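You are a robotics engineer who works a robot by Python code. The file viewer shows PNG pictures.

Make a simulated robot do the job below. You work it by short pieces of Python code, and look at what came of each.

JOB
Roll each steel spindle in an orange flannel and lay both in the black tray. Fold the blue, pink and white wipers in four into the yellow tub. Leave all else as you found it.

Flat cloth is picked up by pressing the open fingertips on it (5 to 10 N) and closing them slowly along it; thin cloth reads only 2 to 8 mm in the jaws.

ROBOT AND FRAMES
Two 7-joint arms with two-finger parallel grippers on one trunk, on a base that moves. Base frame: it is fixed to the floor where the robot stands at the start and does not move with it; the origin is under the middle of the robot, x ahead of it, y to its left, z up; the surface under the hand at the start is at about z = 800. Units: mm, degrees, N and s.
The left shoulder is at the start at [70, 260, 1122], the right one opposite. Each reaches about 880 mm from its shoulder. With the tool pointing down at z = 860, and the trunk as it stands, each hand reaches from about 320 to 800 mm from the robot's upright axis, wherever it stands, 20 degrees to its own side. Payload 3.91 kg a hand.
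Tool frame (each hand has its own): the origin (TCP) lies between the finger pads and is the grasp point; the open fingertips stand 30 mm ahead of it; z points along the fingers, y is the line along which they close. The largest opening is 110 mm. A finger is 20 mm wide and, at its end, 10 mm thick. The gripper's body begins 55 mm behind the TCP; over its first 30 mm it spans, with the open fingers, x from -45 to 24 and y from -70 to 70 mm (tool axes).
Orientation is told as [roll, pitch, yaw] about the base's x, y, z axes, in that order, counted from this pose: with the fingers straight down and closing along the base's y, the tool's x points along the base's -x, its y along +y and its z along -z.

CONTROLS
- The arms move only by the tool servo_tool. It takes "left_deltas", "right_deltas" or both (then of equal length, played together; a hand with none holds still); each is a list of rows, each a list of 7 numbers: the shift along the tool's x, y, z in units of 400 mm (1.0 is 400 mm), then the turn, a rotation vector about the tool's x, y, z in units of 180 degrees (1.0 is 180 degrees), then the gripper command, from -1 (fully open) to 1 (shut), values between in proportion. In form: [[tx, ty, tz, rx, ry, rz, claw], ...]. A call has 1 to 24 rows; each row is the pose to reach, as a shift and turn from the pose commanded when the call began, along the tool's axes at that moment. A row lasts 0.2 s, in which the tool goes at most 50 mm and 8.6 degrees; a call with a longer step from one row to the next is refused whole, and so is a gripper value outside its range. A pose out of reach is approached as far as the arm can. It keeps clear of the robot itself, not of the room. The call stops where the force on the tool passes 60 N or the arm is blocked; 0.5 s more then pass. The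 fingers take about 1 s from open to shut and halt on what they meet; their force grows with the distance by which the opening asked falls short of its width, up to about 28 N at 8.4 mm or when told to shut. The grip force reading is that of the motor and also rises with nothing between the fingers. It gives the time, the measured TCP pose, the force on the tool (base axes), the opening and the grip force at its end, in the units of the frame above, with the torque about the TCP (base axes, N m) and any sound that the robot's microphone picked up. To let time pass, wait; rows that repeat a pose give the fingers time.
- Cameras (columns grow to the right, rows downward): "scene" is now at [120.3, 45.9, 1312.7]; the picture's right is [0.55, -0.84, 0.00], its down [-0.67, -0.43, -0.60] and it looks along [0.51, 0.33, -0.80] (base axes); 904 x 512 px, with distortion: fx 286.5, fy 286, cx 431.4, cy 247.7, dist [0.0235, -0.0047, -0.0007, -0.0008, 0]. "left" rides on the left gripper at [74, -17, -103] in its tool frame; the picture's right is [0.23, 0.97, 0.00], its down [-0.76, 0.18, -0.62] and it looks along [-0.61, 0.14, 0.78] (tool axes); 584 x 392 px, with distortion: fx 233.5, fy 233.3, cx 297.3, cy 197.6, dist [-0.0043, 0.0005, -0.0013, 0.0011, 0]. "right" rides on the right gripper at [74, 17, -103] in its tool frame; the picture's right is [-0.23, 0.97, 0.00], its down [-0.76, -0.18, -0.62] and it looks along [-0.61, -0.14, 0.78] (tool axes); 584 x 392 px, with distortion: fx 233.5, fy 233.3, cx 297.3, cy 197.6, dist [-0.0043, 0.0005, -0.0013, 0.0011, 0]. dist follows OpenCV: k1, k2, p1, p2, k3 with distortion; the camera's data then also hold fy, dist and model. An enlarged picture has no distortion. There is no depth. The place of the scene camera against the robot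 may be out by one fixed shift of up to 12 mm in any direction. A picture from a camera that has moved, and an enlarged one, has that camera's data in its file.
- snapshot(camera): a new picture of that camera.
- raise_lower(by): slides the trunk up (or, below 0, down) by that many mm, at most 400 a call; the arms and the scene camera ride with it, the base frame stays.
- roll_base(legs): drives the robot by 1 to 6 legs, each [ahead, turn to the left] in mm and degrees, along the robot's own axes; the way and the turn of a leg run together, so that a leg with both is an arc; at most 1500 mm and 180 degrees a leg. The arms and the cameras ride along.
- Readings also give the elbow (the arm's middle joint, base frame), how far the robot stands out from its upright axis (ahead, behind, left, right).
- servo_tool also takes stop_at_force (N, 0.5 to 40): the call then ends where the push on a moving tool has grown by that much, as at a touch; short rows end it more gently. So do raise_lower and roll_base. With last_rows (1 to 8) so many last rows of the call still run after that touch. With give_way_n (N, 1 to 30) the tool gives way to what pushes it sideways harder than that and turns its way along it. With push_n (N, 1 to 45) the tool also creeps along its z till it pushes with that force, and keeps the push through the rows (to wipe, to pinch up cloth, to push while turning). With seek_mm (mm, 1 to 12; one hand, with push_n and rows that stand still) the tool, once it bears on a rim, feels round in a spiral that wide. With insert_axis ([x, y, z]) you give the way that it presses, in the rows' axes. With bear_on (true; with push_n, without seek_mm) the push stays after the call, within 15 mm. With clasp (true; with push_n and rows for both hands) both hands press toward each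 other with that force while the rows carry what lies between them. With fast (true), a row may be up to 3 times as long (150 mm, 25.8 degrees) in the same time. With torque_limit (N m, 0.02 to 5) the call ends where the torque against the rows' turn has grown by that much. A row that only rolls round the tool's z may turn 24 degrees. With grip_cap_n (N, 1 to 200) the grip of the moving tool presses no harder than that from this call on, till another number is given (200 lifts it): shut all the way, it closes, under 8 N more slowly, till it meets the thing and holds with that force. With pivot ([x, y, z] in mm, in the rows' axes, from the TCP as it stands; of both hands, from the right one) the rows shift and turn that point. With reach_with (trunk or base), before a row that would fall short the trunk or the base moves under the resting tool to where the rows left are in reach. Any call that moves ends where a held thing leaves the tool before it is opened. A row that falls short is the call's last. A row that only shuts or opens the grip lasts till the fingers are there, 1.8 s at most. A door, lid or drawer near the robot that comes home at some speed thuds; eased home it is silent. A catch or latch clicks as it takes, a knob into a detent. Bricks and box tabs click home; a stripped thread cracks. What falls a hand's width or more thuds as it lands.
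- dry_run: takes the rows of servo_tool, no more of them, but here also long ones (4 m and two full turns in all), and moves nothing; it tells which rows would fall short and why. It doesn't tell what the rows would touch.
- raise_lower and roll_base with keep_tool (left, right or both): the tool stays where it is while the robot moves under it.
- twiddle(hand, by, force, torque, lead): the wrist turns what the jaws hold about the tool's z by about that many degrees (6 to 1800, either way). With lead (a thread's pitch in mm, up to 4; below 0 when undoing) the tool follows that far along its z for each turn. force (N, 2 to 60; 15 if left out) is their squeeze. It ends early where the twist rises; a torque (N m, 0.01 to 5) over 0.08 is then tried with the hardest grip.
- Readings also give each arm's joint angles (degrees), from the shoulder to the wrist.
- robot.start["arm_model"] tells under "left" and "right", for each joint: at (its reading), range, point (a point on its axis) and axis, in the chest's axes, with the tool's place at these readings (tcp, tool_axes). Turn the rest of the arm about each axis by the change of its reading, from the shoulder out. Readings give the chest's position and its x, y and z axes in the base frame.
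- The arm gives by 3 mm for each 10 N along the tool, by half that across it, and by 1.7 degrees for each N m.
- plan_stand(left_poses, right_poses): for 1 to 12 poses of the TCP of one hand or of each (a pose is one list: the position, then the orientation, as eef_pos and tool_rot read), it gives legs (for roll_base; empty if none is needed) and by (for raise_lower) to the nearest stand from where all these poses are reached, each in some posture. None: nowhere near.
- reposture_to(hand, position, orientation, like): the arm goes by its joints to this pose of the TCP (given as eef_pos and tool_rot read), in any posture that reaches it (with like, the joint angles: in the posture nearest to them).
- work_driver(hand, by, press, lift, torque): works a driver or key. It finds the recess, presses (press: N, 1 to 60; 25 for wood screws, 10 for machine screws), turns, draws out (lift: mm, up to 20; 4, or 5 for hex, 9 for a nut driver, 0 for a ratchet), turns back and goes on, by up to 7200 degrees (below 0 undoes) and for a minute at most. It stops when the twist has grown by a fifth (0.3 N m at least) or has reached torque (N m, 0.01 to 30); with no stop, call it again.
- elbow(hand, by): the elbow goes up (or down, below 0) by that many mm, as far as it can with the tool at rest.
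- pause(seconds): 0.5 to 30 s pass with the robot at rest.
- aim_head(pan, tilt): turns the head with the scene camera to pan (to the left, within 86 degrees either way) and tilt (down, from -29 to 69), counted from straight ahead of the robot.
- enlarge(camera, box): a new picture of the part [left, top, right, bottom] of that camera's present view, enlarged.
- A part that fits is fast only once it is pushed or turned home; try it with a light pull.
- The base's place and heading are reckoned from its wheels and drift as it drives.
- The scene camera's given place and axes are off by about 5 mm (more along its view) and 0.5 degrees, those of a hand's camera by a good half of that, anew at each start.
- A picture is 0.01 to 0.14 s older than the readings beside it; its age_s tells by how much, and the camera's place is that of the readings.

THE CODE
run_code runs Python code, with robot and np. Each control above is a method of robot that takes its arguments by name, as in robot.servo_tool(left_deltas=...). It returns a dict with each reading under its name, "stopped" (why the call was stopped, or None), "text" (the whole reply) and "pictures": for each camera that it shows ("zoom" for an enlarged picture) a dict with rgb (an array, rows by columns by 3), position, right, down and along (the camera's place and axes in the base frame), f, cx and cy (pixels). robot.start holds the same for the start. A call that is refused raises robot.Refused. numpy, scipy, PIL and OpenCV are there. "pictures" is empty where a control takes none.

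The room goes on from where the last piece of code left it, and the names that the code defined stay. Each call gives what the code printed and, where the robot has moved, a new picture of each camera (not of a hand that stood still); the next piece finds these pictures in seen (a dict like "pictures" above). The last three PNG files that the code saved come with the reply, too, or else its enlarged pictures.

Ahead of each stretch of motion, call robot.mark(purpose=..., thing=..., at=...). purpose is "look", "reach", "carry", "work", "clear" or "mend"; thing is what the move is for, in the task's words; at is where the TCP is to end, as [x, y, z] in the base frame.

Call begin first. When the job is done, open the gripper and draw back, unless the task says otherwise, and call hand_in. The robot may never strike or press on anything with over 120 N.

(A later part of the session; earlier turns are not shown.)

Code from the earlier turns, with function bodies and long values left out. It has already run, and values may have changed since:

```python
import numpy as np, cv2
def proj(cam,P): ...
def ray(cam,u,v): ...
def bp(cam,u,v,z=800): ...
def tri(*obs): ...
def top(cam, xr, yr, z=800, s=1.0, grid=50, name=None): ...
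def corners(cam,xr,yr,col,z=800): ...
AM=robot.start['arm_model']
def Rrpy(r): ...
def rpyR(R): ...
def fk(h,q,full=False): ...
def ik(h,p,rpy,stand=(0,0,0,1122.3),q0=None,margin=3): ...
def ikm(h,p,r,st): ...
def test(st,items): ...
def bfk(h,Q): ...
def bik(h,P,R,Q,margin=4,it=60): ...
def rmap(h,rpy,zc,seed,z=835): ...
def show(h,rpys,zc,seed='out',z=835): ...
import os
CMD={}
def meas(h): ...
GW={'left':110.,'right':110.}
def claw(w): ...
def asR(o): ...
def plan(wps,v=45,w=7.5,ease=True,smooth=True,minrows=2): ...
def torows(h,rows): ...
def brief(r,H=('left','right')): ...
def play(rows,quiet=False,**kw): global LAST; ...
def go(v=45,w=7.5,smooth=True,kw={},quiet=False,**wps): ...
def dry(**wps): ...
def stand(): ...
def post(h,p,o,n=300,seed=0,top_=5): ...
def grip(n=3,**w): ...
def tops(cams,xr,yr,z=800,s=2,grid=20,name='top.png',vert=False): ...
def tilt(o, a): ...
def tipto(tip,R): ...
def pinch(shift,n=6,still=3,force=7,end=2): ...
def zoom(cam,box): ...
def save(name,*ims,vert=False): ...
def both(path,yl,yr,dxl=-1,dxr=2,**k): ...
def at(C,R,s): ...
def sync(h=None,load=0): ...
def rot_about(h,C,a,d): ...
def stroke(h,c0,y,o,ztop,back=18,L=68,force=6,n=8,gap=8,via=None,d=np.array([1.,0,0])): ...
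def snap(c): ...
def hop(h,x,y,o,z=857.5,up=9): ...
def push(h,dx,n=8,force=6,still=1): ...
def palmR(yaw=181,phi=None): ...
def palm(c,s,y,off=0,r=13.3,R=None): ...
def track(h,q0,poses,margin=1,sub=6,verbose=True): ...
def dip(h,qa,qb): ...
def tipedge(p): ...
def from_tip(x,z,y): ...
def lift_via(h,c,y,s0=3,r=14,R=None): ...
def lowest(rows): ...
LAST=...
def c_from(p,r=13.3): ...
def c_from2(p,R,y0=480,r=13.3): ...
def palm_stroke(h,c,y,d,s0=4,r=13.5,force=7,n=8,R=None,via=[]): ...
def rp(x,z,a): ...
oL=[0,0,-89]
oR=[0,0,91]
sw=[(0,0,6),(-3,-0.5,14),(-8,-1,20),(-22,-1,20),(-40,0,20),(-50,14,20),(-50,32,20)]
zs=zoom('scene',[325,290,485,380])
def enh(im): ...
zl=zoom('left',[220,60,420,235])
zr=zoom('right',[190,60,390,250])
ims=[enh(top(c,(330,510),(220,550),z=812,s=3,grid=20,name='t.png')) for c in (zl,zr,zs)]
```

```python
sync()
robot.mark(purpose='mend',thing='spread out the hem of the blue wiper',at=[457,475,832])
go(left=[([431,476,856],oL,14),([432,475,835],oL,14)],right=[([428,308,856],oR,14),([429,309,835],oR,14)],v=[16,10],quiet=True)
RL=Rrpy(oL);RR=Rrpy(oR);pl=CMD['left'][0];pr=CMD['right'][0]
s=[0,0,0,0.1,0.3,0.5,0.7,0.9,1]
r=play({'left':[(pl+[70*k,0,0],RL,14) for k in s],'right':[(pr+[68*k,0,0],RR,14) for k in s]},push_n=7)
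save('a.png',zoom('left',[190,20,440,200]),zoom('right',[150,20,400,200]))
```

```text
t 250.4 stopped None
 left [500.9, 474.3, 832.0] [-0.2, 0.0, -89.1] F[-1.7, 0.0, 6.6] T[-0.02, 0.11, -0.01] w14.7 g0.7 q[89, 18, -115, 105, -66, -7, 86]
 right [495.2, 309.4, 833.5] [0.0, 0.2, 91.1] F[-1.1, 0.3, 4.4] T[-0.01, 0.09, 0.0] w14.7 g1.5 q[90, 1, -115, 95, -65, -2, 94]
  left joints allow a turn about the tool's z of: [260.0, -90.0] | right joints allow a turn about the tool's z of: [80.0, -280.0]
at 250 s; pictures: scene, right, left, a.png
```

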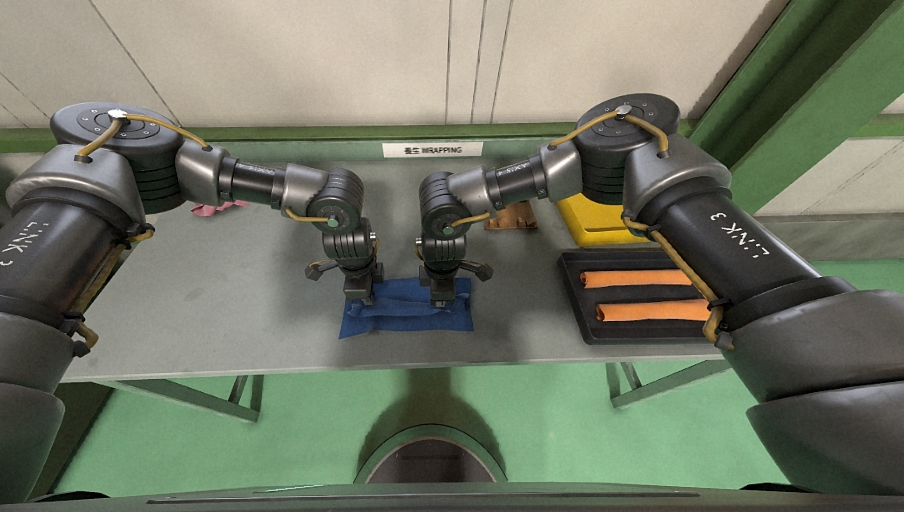

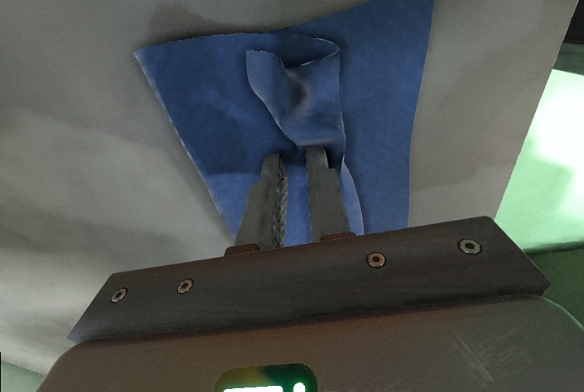

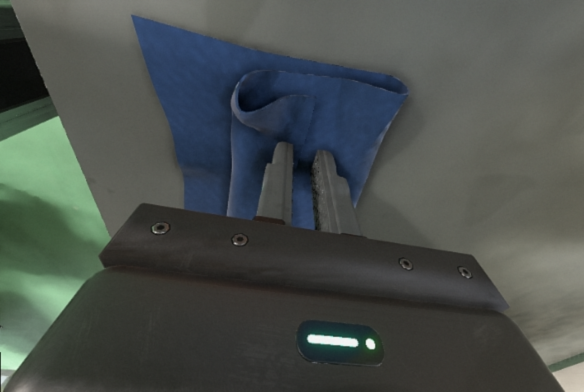

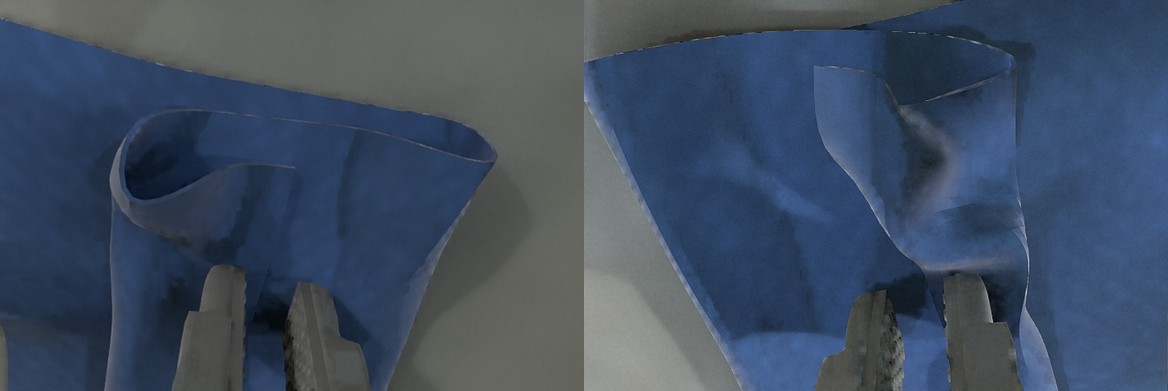

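```python
pl=CMD['left'][0];pr=CMD['right'][0]+[0,0,-0.5];n=10
r=play({'left':[(pl+[-44*(k+1)/n,0,0],RL,14+88*(k+1)/n) for k in range(n)],'right':[(pr+[-42*(k+1)/n,0,0],RR,14+84*(k+1)/n) for k in range(n)]})
save('a.png',zoom('left',[130,0,480,220]),zoom('right',[110,0,460,220]))
save('c.png',zoom('scene',[325,265,485,360]))
```

```text
t 252.9 stopped None
 left [459.2, 473.5, 832.0] [-0.1, 0.1, -88.8] F[3.1, -1.3, 7.4] T[-0.07, 0.37, 0.08] w101.2 g0.0 q[88, 18, -114, 114, -68, -11, 94]
 right [454.3, 309.4, 831.8] [-0.3, -0.4, 91.1] F[0.3, 1.7, 4.2] T[0.07, 0.05, 0.08] w98.2 g0.1 q[88, 1, -114, 104, -67, -8, 101]
  left joints allow a turn about the tool's z of: [270.0, -80.0] | right joints allow a turn about the tool's z of: [70.0, -280.0]
at 253 s; pictures: scene, right, left, a.png, c.png
```

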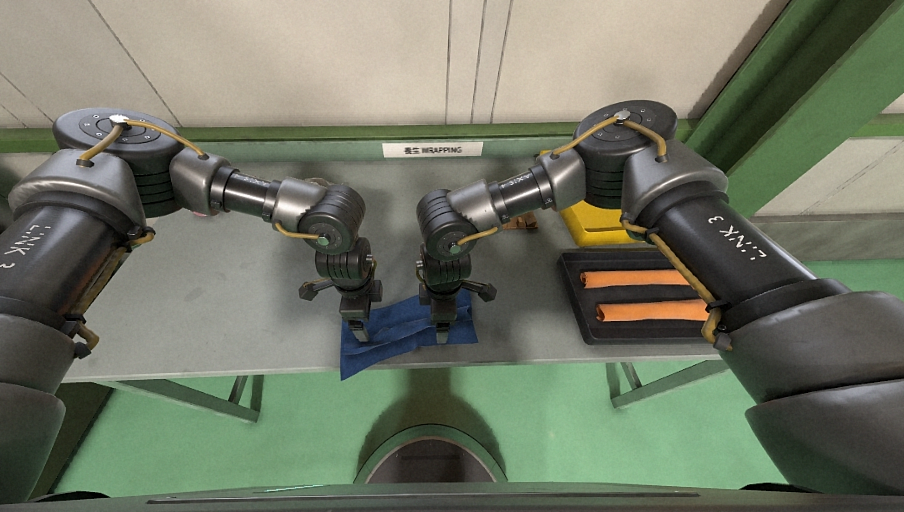

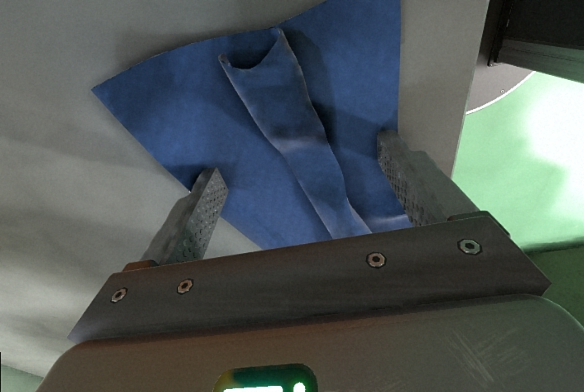

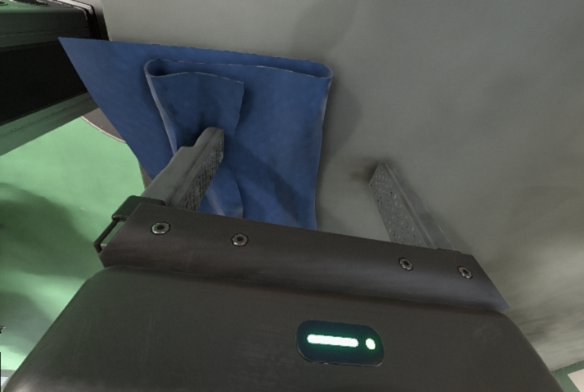

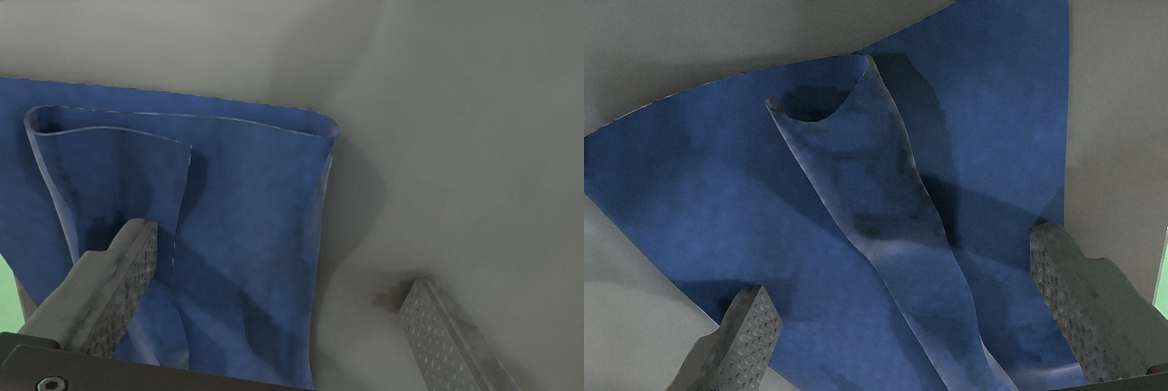

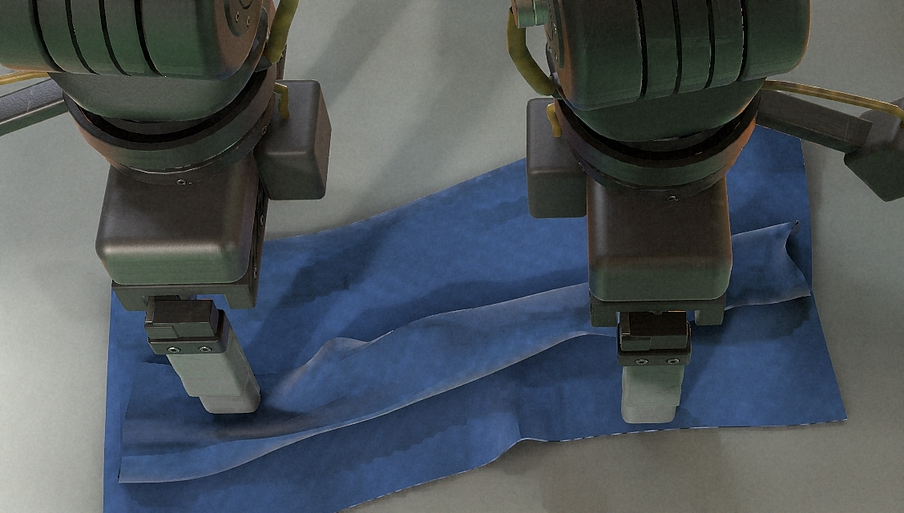

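```python
robot.mark(purpose='mend',thing='square up the blue wiper',at=[522,478,832])
pl=CMD['left'][0];pr=CMD['right'][0]
s=np.array([0.1,0.28,0.46,0.64,0.82,0.94,1])
r=play({'left':[(pl+np.array([72,3,0])*k,RL,102) for k in s],'right':[(pr+np.array([14,0,0])*k,RR,98) for k in s]},quiet=True)
pl=CMD['left'][0];pr=CMD['right'][0]
go(left=[(pl+[0,0,14],oL,100),([478,470,880],oL,34)],right=[(pr+[0,0,14],oR,96),([468,300,880],oR,34)],v=[8,16])
save('a.png',zoom('left',[130,20,480,240]),zoom('right',[110,20,460,250]))
zs=zoom('scene',[325,265,485,360]);save('c.png',zs)
tops([snap('left'),snap('right'),zs],(360,570),(210,560),z=806,s=1.7)
```

```text
t 256.3 stopped None
 left [478.5, 469.9, 879.7] [0.5, 0.2, -89.0] F[0.0, -0.2, 0.1] T[0.02, 0.01, -0.01] w33.8 g0.1 q[94, 19, -111, 115, -71, -5, 95]
 right [469.3, 299.6, 878.6] [0.0, -0.3, 90.8] F[-0.5, 0.4, 0.0] T[-0.06, -0.05, 0.0] w33.8 g0.1 q[94, 4, -111, 107, -69, -2, 102]
  left joints allow a turn about the tool's z of: [270.0, -80.0] | right joints allow a turn about the tool's z of: [70.0, -280.0]
at 256 s; pictures: scene, right, left, a.png, c.png, top.png
```

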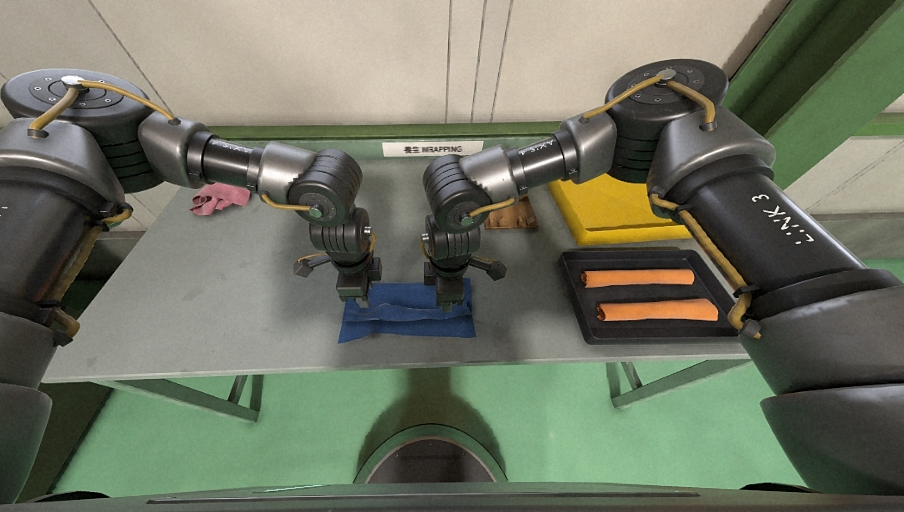

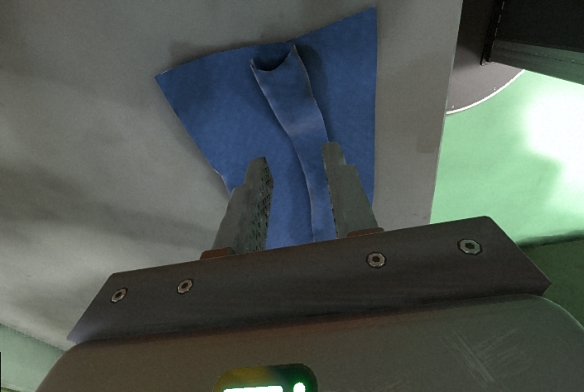

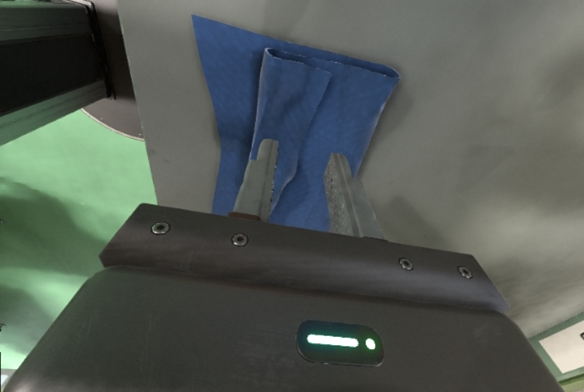

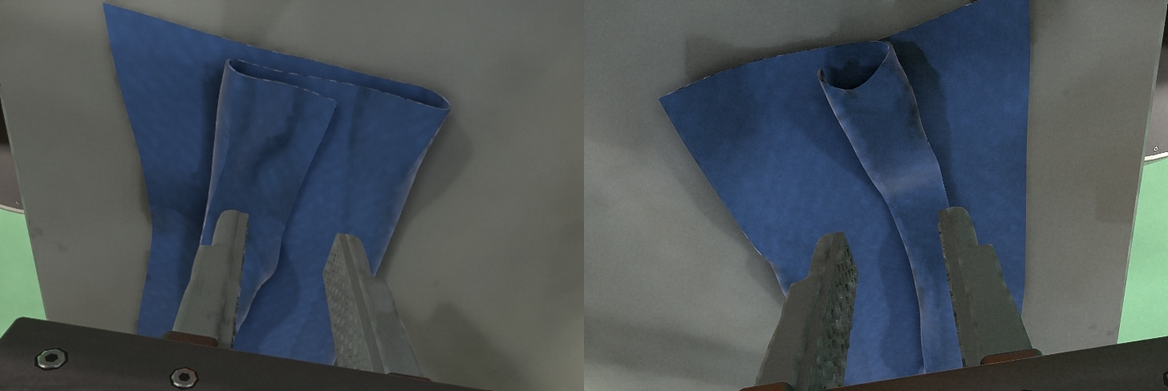

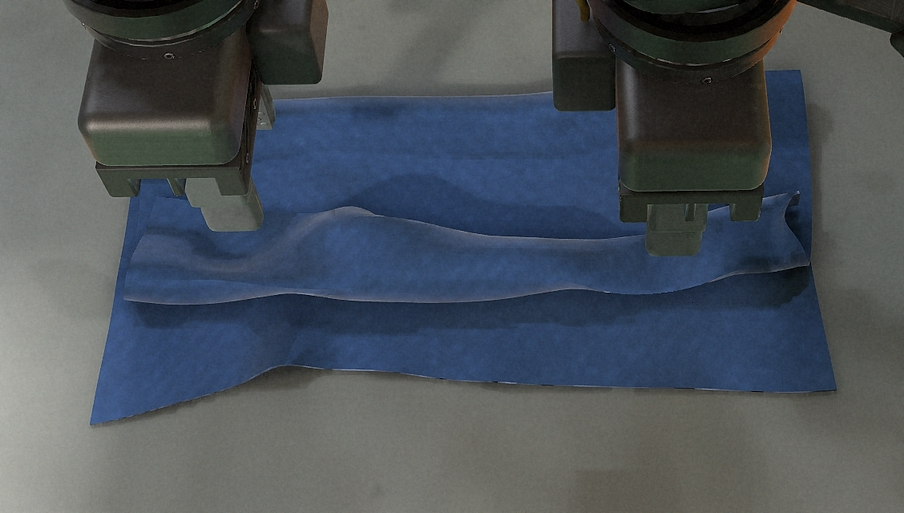

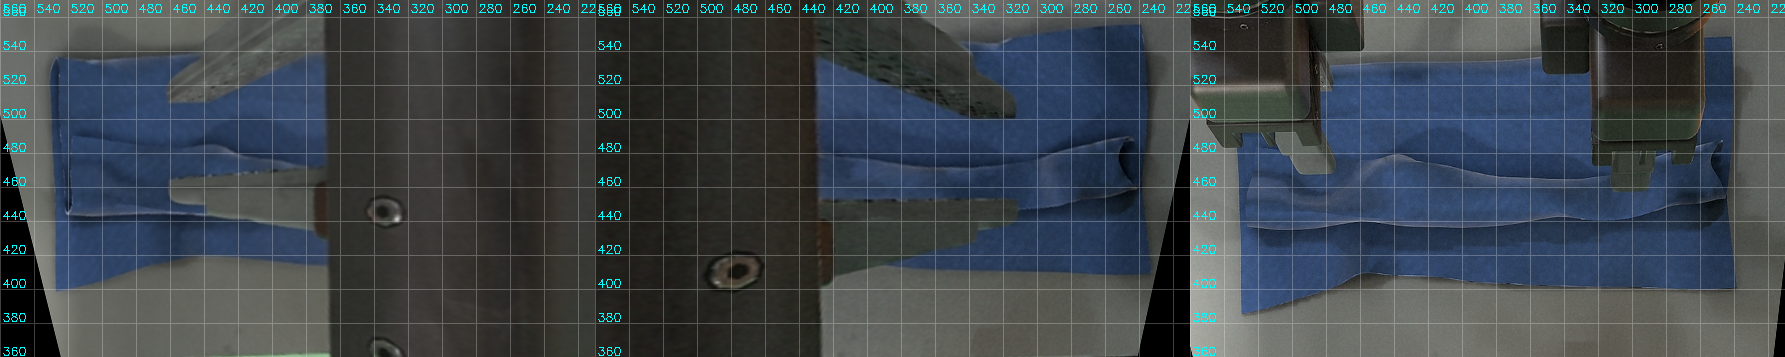

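```python
sync()
oL2=[0,-6,-89];oR2=[0,-10,91]
robot.mark(purpose='mend',thing='turn over the hem of the blue wiper',at=tipto([395,436,805],oL2).tolist())
go(left=[(tipto([503,442,832],oL2),oL2,0),(tipto([506,436,805],oL2),oL2,0)],right=[(tipto([512,303,830],oR2),oR2,0),(tipto([515,303,802],oR2),oR2,0)],v=[16,9])
r=go(left=[(tipto([470,436,805],oL2),oL2,0),(tipto([430,436,805.5],oL2),oL2,0),(tipto([392,436,806],oL2),oL2,0)],v=10)
save('a.png',zoom('left',[130,0,480,240]),zoom('right',[200,20,550,250]))
zs=zoom('scene',[325,265,485,360]);save('c.png',zs)
```

```text
t 258.4 stopped None
 left [505.3, 439.0, 834.2] [-0.2, -5.9, -89.0] F[-0.2, -0.3, -0.1] T[0.02, -0.01, 0.0] w0.0 g21.4 q[88, 17, -112, 104, -63, -7, 85]
 right [515.6, 297.8, 832.9] [0.2, -10.0, 90.9] F[-0.4, -1.1, 4.0] T[0.03, -0.01, 0.0] w0.0 g21.9 q[87, 10, -112, 97, -58, -4, 85]
  left joints allow a turn about the tool's z of: [270.0, -90.0] | right joints allow a turn about the tool's z of: [90.0, -270.0]
t 261.4 stopped None
 left [391.3, 439.0, 835.9] [-0.2, -5.9, -89.0] F[0.0, -0.1, -0.3] T[0.0, -0.01, -0.01] w0.0 g21.5 q[86, 16, -114, 126, -66, -19, 107]
  left joints allow a turn about the tool's z of: [280.0, -60.0]
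at 262 s; pictures: scene, right, left, a.png, c.png
```

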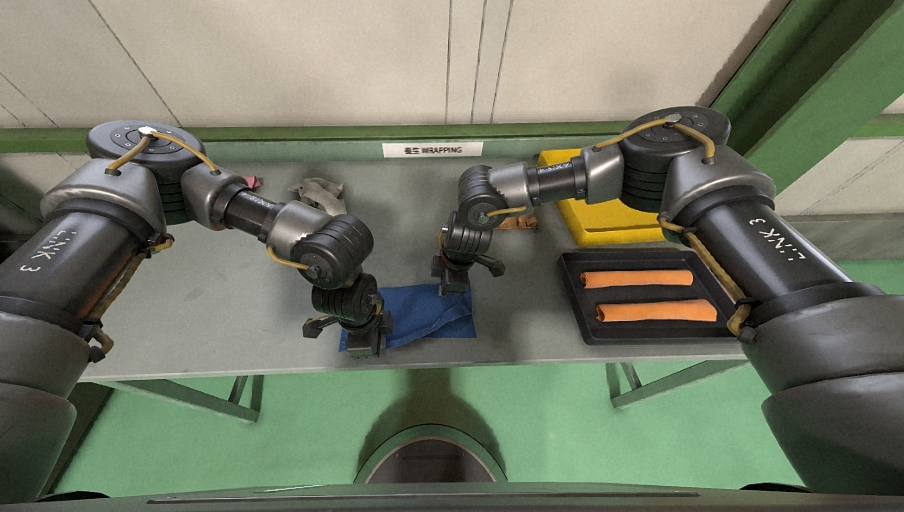

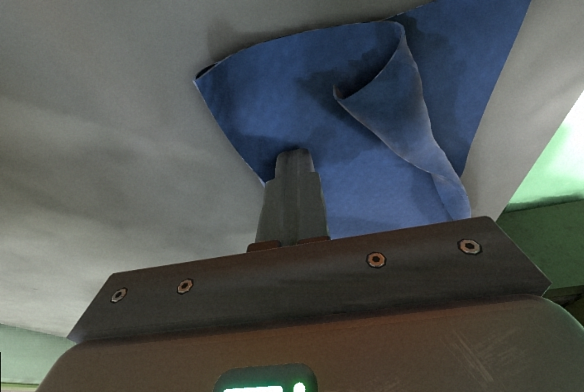

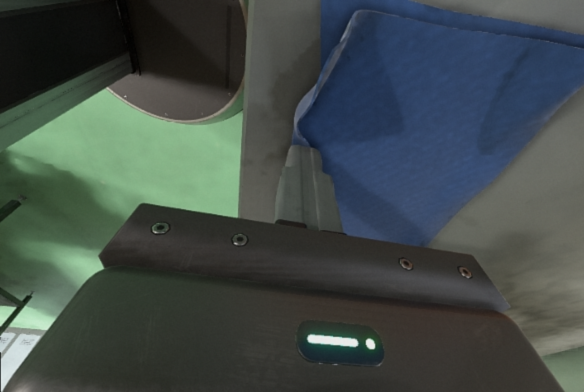

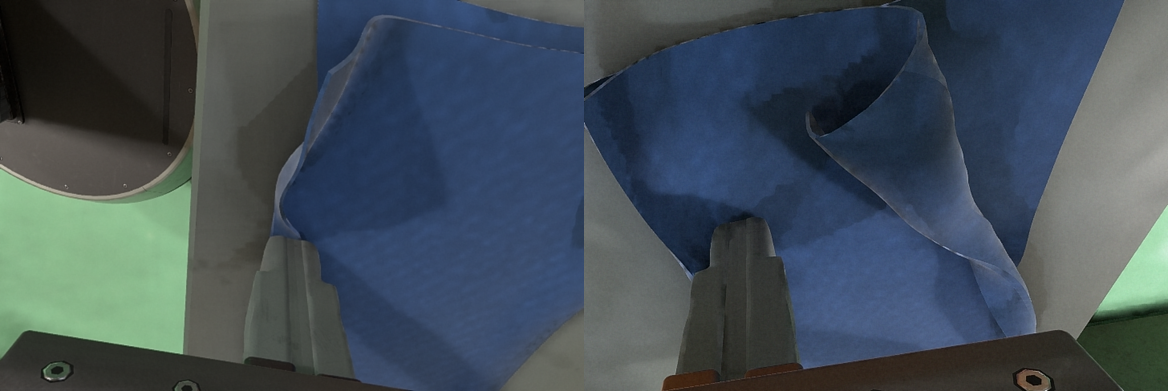

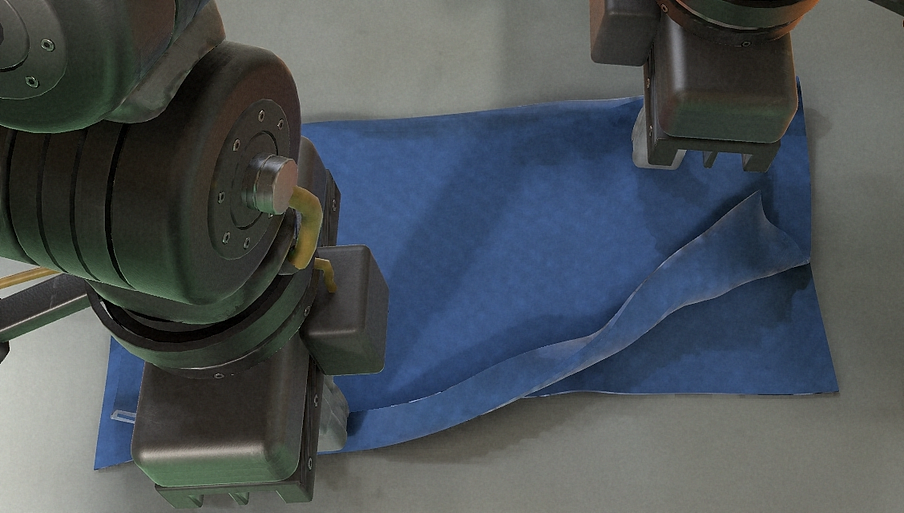

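```python
robot.mark(purpose='mend',thing='turn over the hem of the blue wiper',at=tipto([480,440,802],oL2).tolist())
go(left=[(tipto([385,436,811],oL2),oL2,0),(tipto([366,436,811],oL2),oL2,0),(tipto([362,437,835],oL2),oL2,0),(tipto([470,440,836],oL2),oL2,0),(tipto([478,440,801.7],oL2),oL2,0)],v=[6,8,14,28,11])
robot.mark(purpose='mend',thing='turn over the hem of the blue wiper',at=tipto([385,275,812],oR2).tolist())
go(right=[(tipto([514,298,808],oR2),oR2,0),(tipto([506,280,806.5],oR2),oR2,0),(tipto([470,274,806],oR2),oR2,0),(tipto([412,274,806.5],oR2),oR2,0),(tipto([398,274,811],oR2),oR2,0),(tipto([378,274,812],oR2),oR2,0),(tipto([376,274,845],oR2),oR2,0)],v=[6,10,11,11,8,8,14])
save('a.png',zoom('left',[50,0,440,240]),zoom('right',[70,0,420,250]))
zs=zoom('scene',[325,265,485,360]);save('c.png',zs)
```

```text
t 264.7 stopped None
 left [477.2, 443.1, 832.1] [-0.2, -5.9, -89.0] F[-0.2, 0.1, 1.8] T[0.05, -0.02, -0.01] w0.0 g21.9 q[87, 18, -112, 110, -63, -10, 90]
  left joints allow a turn about the tool's z of: [270.0, -80.0]
t 269.2 stopped None
 right [376.3, 267.7, 874.5] [0.2, -10.0, 90.9] F[-0.2, -0.2, -0.4] T[0.05, -0.02, -0.01] w0.0 g21.5 q[91, 12, -111, 131, -64, -17, 115]
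  right joints allow a turn about the tool's z of: [50.0, -280.0]
at 269 s; pictures: scene, right, left, a.png, c.png
```

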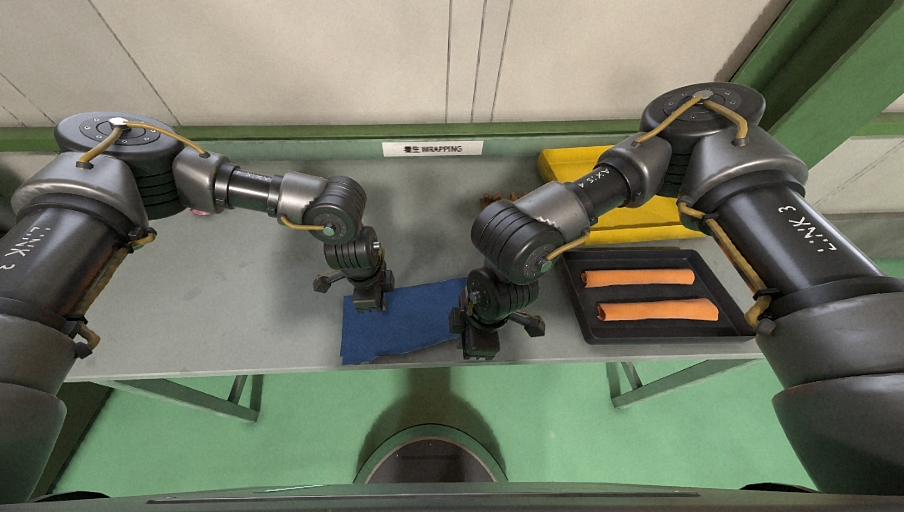

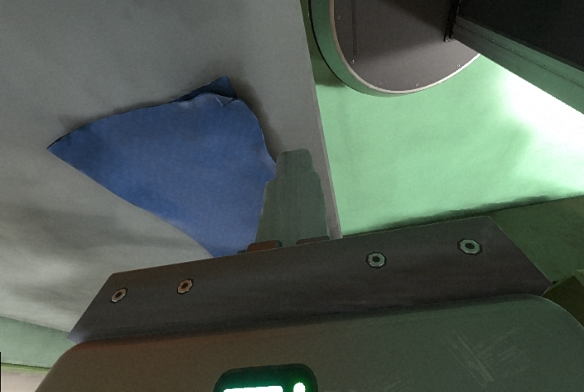

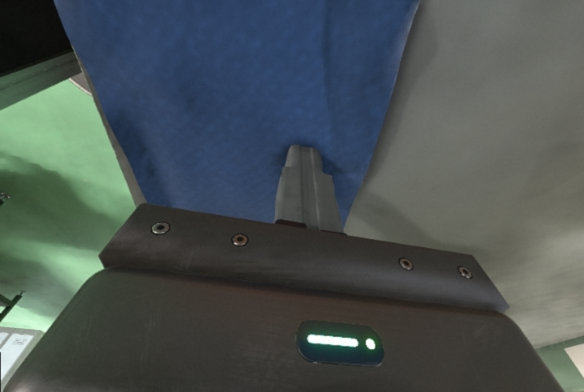

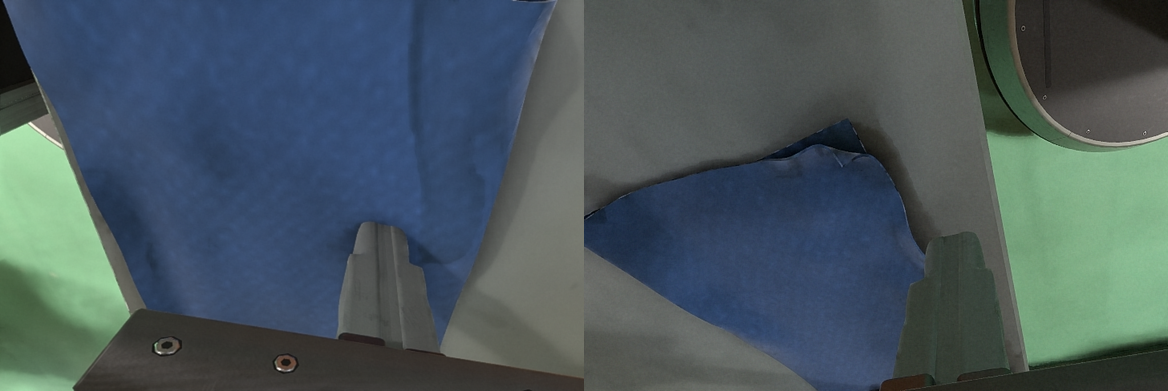

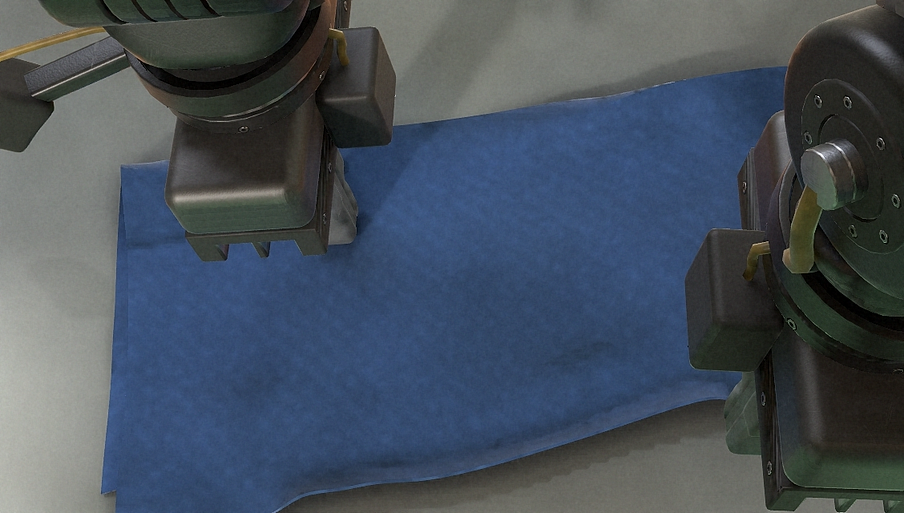

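```python
S=snap('scene')
save('s.png',S['rgb'])
print(LAST.keys())
print(CMD,GW)
```

```text
dict_keys(['stopped', 'text', 't', 'left_eef_pos', 'left_tool_rot', 'left_contact_force', 'left_ft_torque', 'left_gripper_width', 'left_grip_force', 'left_joint angles', 'left_elbow', 'right_eef_pos', 'right_tool_rot', 'right_contact_force', 'right_ft_torque', 'right_gripper_width', 'right_grip_force', 'right_joint angles', 'right_elbow', "right joints allow a turn about the tool's z of", 'trunk travel left (down, up)', 'robot x, y, heading', 'stands out', 'chest position', 'chest axes', 'head pan, tilt', 'pictures'])
{'left': (array([477.9, 443.1, 831.5]), array([[-0. ,  1. ,  0. ],
       [ 1. ,  0. , -0.1],
       [-0.1,  0. , -1. ]])), 'right': (array([376.1, 268.8, 874.5]), array([[ 0. , -1. , -0. ],
       [-1. , -0. ,  0.2],
       [-0.2,  0. , -1. ]]))} {'left': np.float64(0.0), 'right': np.float64(0.0)}
at 269 s; pictures: s.png
```

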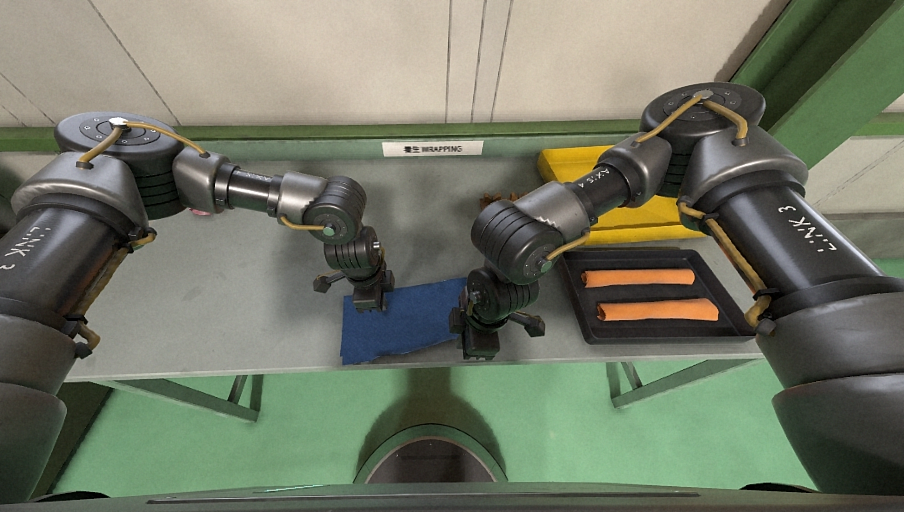

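```python
S=snap('scene');L=snap('left');Rr_=snap('right')
save('h.png',L['rgb'],Rr_['rgb'])
```

```text
at 269 s; pictures: h.png
```

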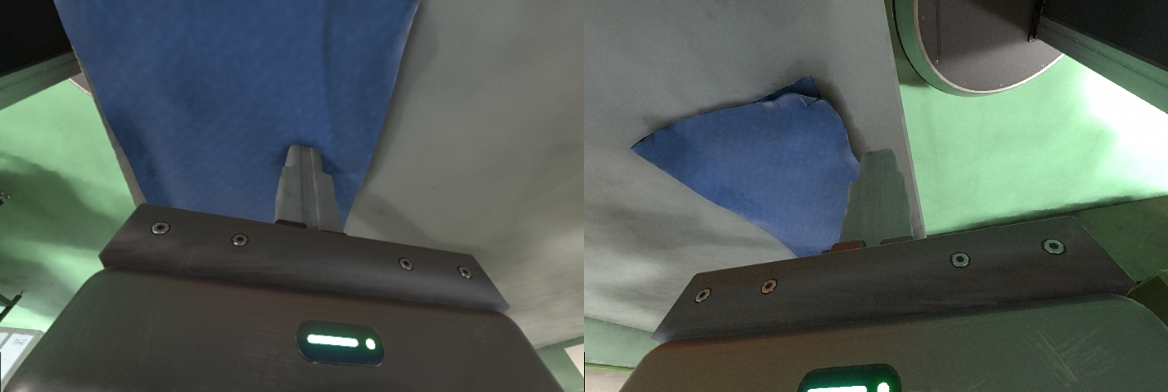

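```python
tops([S,L,Rr_],(320,600),(200,580),z=802,s=1.6,grid=20,name='top.png')
Z=zoom('scene',[320,260,500,380]);save('z.png',Z)
```

```text
at 269 s; pictures: top.png, z.png
```

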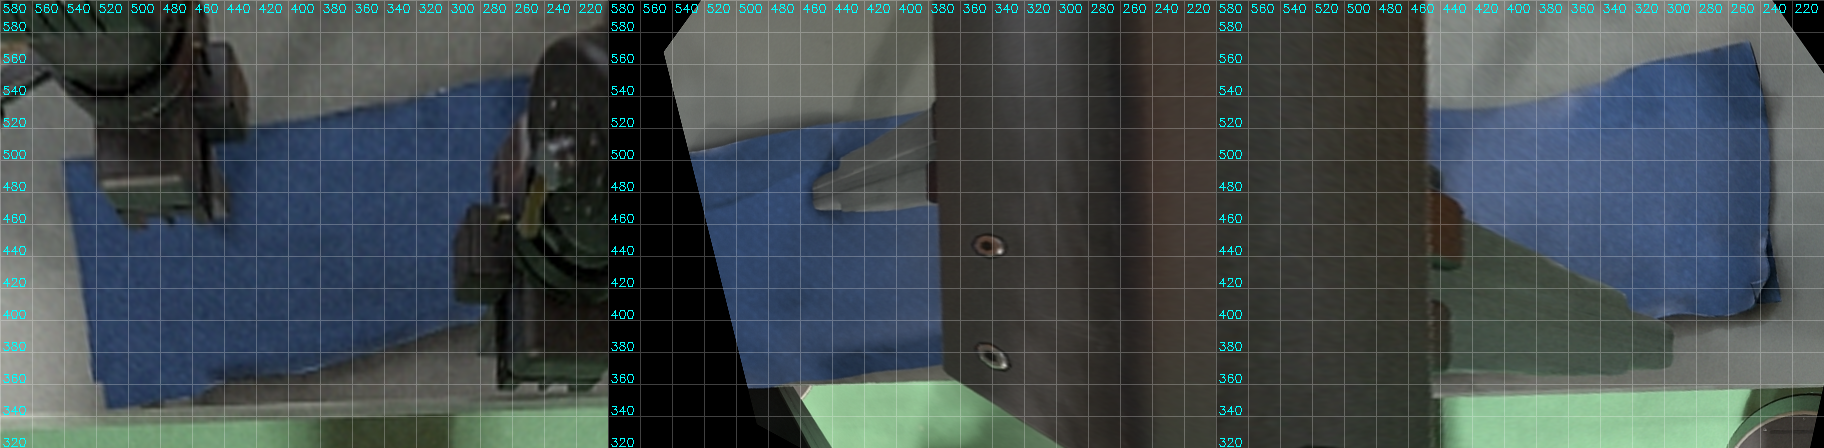

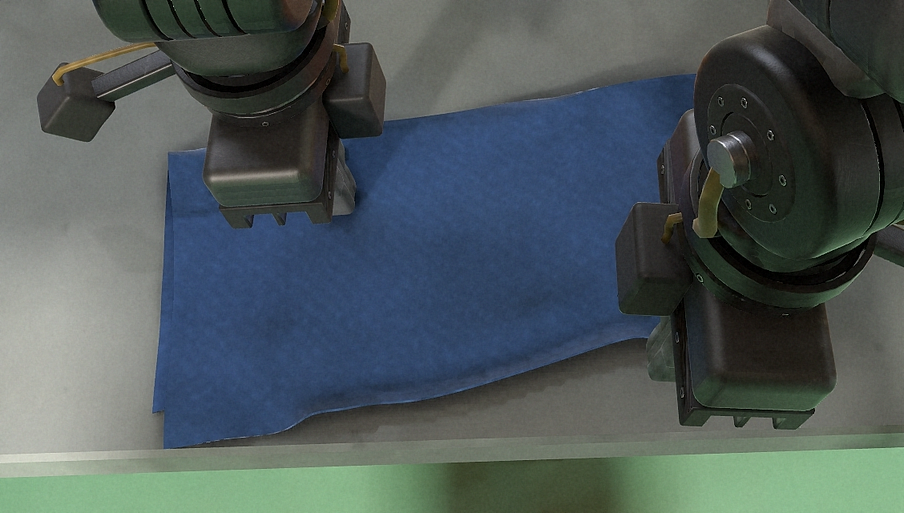

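```python
print(LAST['text'])
print('feet',bp(S,255,420,0),bp(S,617,407,0))
Z=zoom('scene',[590,340,780,430]);save('z.png',Z)
dry(left=[((470,420,865),[0,0,-120],60),((459,386,850),[0,0,-169],100),((459,386,830),[0,0,-169],100),((510,365,830),[0,0,-140],100),((540,337,830),[0,0,-89.4],100)],
    right=[((400,220,890),[0,-10,91],20),((460,170,900),[0,-10,91],40),((500,160,900),[0,-10,91],40),((500,160,900),[0,-10,91],40),((500,160,900),[0,-10,91],40)])
track('left',LAST['left_joint angles'],[((470,420,865),[0,0,-120]),((459,386,850),[0,0,-169]),((459,386,830),[0,0,-169]),((510,365,830),[0,0,-140]),((540,337,830),[0,0,-89.4])])
print(AM['left']['range'])
```

```text
t: 269.2
left_eef_pos: [477.4, 443.2, 832.0]
left_tool_rot: [-0.2, -5.9, -89.0]
left_contact_force: [0.0, 0.1, 2.6]
left_ft_torque: [0.03, -0.01, -0.01]
left_gripper_width: 0.0
left_grip_force: 21.6
left_joint angles: [87.5, 18.5, -111.9, 110.2, -63.3, -9.8, 89.9]
left_elbow: [475.0, 688.0, 1183.0]
right_eef_pos: [376.3, 267.7, 874.5]
right_tool_rot: [0.2, -10.0, 90.9]
right_contact_force: [-0.2, -0.2, -0.4]
right_ft_torque: [0.05, -0.02, -0.01]
right_gripper_width: 0.0
right_grip_force: 21.5
right_joint angles: [91.3, 11.5, -111.0, 131.3, -63.9, -16.7, 114.8]
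right_elbow: [489.0, 28.0, 1208.0]
right joints allow a turn about the tool's z of: [50.0, -280.0]
trunk travel left (down, up): [-722.0, 218.0]
robot x, y, heading: [42.0, 331.8, 0.6]
stands out: [520.0, 280.0, 420.0, 390.0]
chest position: [39.8, 332.1, 1210.7]
chest axes: [[1.0, 0.0068, 0.0], [-0.0068, 1.0, 0.0001], [0.0, -0.0001, 1.0]]
head pan, tilt: [-0.1, 52.0]
feet [ 350.3 1071.     0. ] [ 405.9 -462.5   -0. ]
every row is in reach
[470 420 865] err 0.0 [  94.   10. -113.  111.  -68.   -4.   69.] elbow [ 487.  630. 1223.]
[459 386 850] err 0.0 [  94.    3. -117.  108.  -63.   -4.   23.] elbow [ 489.  587. 1224.]
[459 386 830] err 0.0 [  92.    3. -119.  106.  -62.   -6.   22.] elbow [ 489.  585. 1208.]
[510 365 830] err 0.0 [  90.    1. -115.   93.  -65.   -1.   41.] elbow [ 488.  571. 1197.]
[540 337 830] err 0.0 [  86.   -2. -108.   80.  -71.   -1.   83.] elbow [ 485.  546. 1172.]
[[-66.0, 170.0], [-23.0, 147.0], [-147.0, 147.0], [2.0, 144.0], [-84.0, 84.0], [-115.0, 115.0], [-172.0, 172.0]]
at 269 s; pictures: scene, z.png
```

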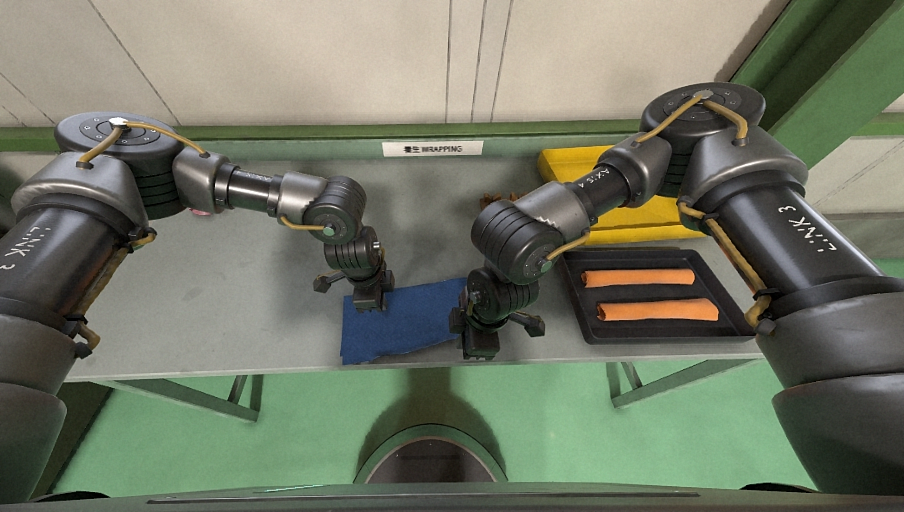

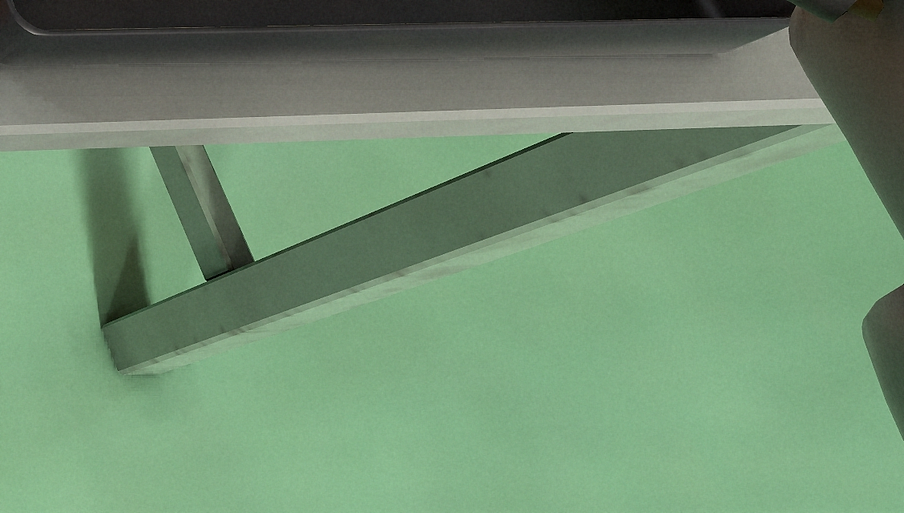

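```python
robot.mark(purpose='reach',thing='blue wiper',at=[459,386,833])
r=go(left=[((476,436,858),[0,-4,-96],10),((464,395,866),[0,0,-150],85),((459,386,850),[0,0,-169],104),((459,386,835),[0,0,-169],104)],
    right=[((385,245,888),[0,-10,91],8),((460,175,900),[0,-8,91],36),((490,160,900),[0,-6,91],44),((495,158,900),[0,-6,91],44)],v=[30,45,30,15])
S=snap('scene');L=snap('left');Rr_=snap('right')
tops([S,L,Rr_],(320,600),(200,580),z=802,s=1.6,grid=20,name='top.png')
```

```text
t 272.2 stopped None
 left [458.8, 385.8, 834.4] [-0.3, -0.3, -169.0] F[0.3, -0.3, 0.2] T[0.02, 0.03, -0.02] w104.1 g0.0 q[92, 3, -119, 107, -62, -5, 22]
 right [495.6, 157.8, 900.2] [-0.2, -5.7, 91.2] F[0.0, -0.3, 0.1] T[0.04, 0.01, 0.0] w43.0 g0.0 q[98, 29, -112, 117, -64, -2, 85]
  left joints allow a turn about the tool's z of: [200.0, -150.0] | right joints allow a turn about the tool's z of: [90.0, -260.0]
at 272 s; pictures: scene, right, left, top.png
```

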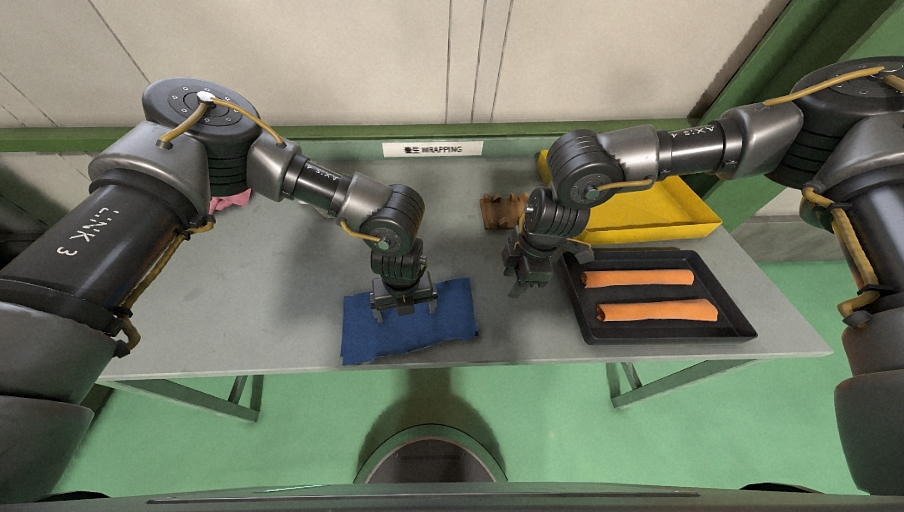

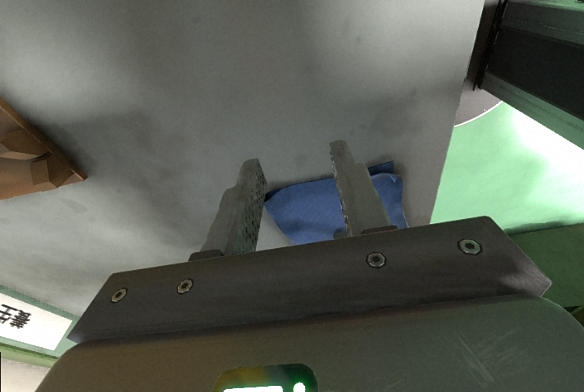

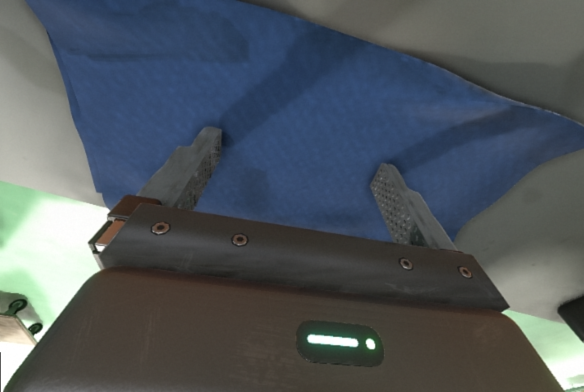

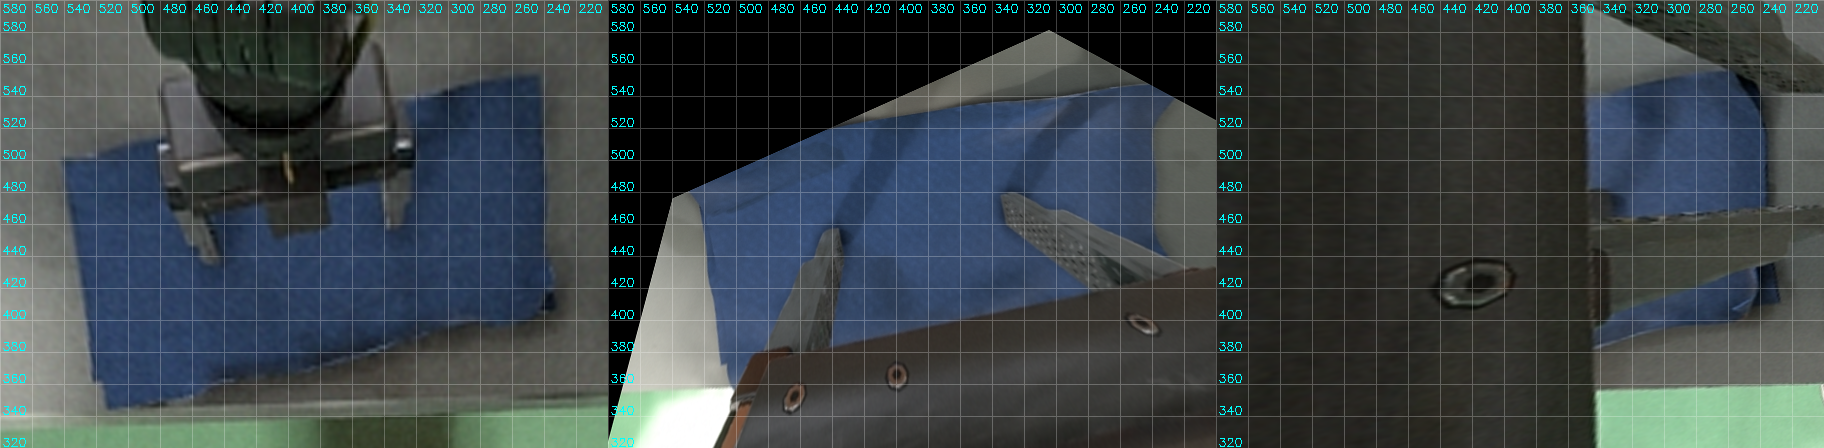

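```python
robot.mark(purpose='work',thing='blue wiper',at=[540,337,832])
z0=CMD['left'][0][2]
rows=plan({'left':[((500,372,z0),[0,0,-155],104),((530,350,z0),[0,0,-122],104),((540,337,z0),[0,0,-89.4],104)]},v=14,w=6)
rows['left']=[(CMD['left'][0],CMD['left'][1],104)]*3+rows['left']
print(len(rows['left']))
r=play(rows,push_n=6)
S=snap('scene');L=snap('left');Rr_=snap('right')
tops([S,L,Rr_],(360,720),(220,460),z=802,s=2,grid=20,name='top.png')
```

```text
19
t 276.6 stopped None
 left [539.3, 337.1, 831.2] [-0.1, -0.2, -89.5] F[0.5, 0.1, 5.5] T[0.0, 0.02, -0.1] w104.1 g0.0 q[84, -2, -106, 80, -73, -3, 82]
  left joints allow a turn about the tool's z of: [270.0, -90.0]
at 277 s; pictures: scene, left, top.png
```

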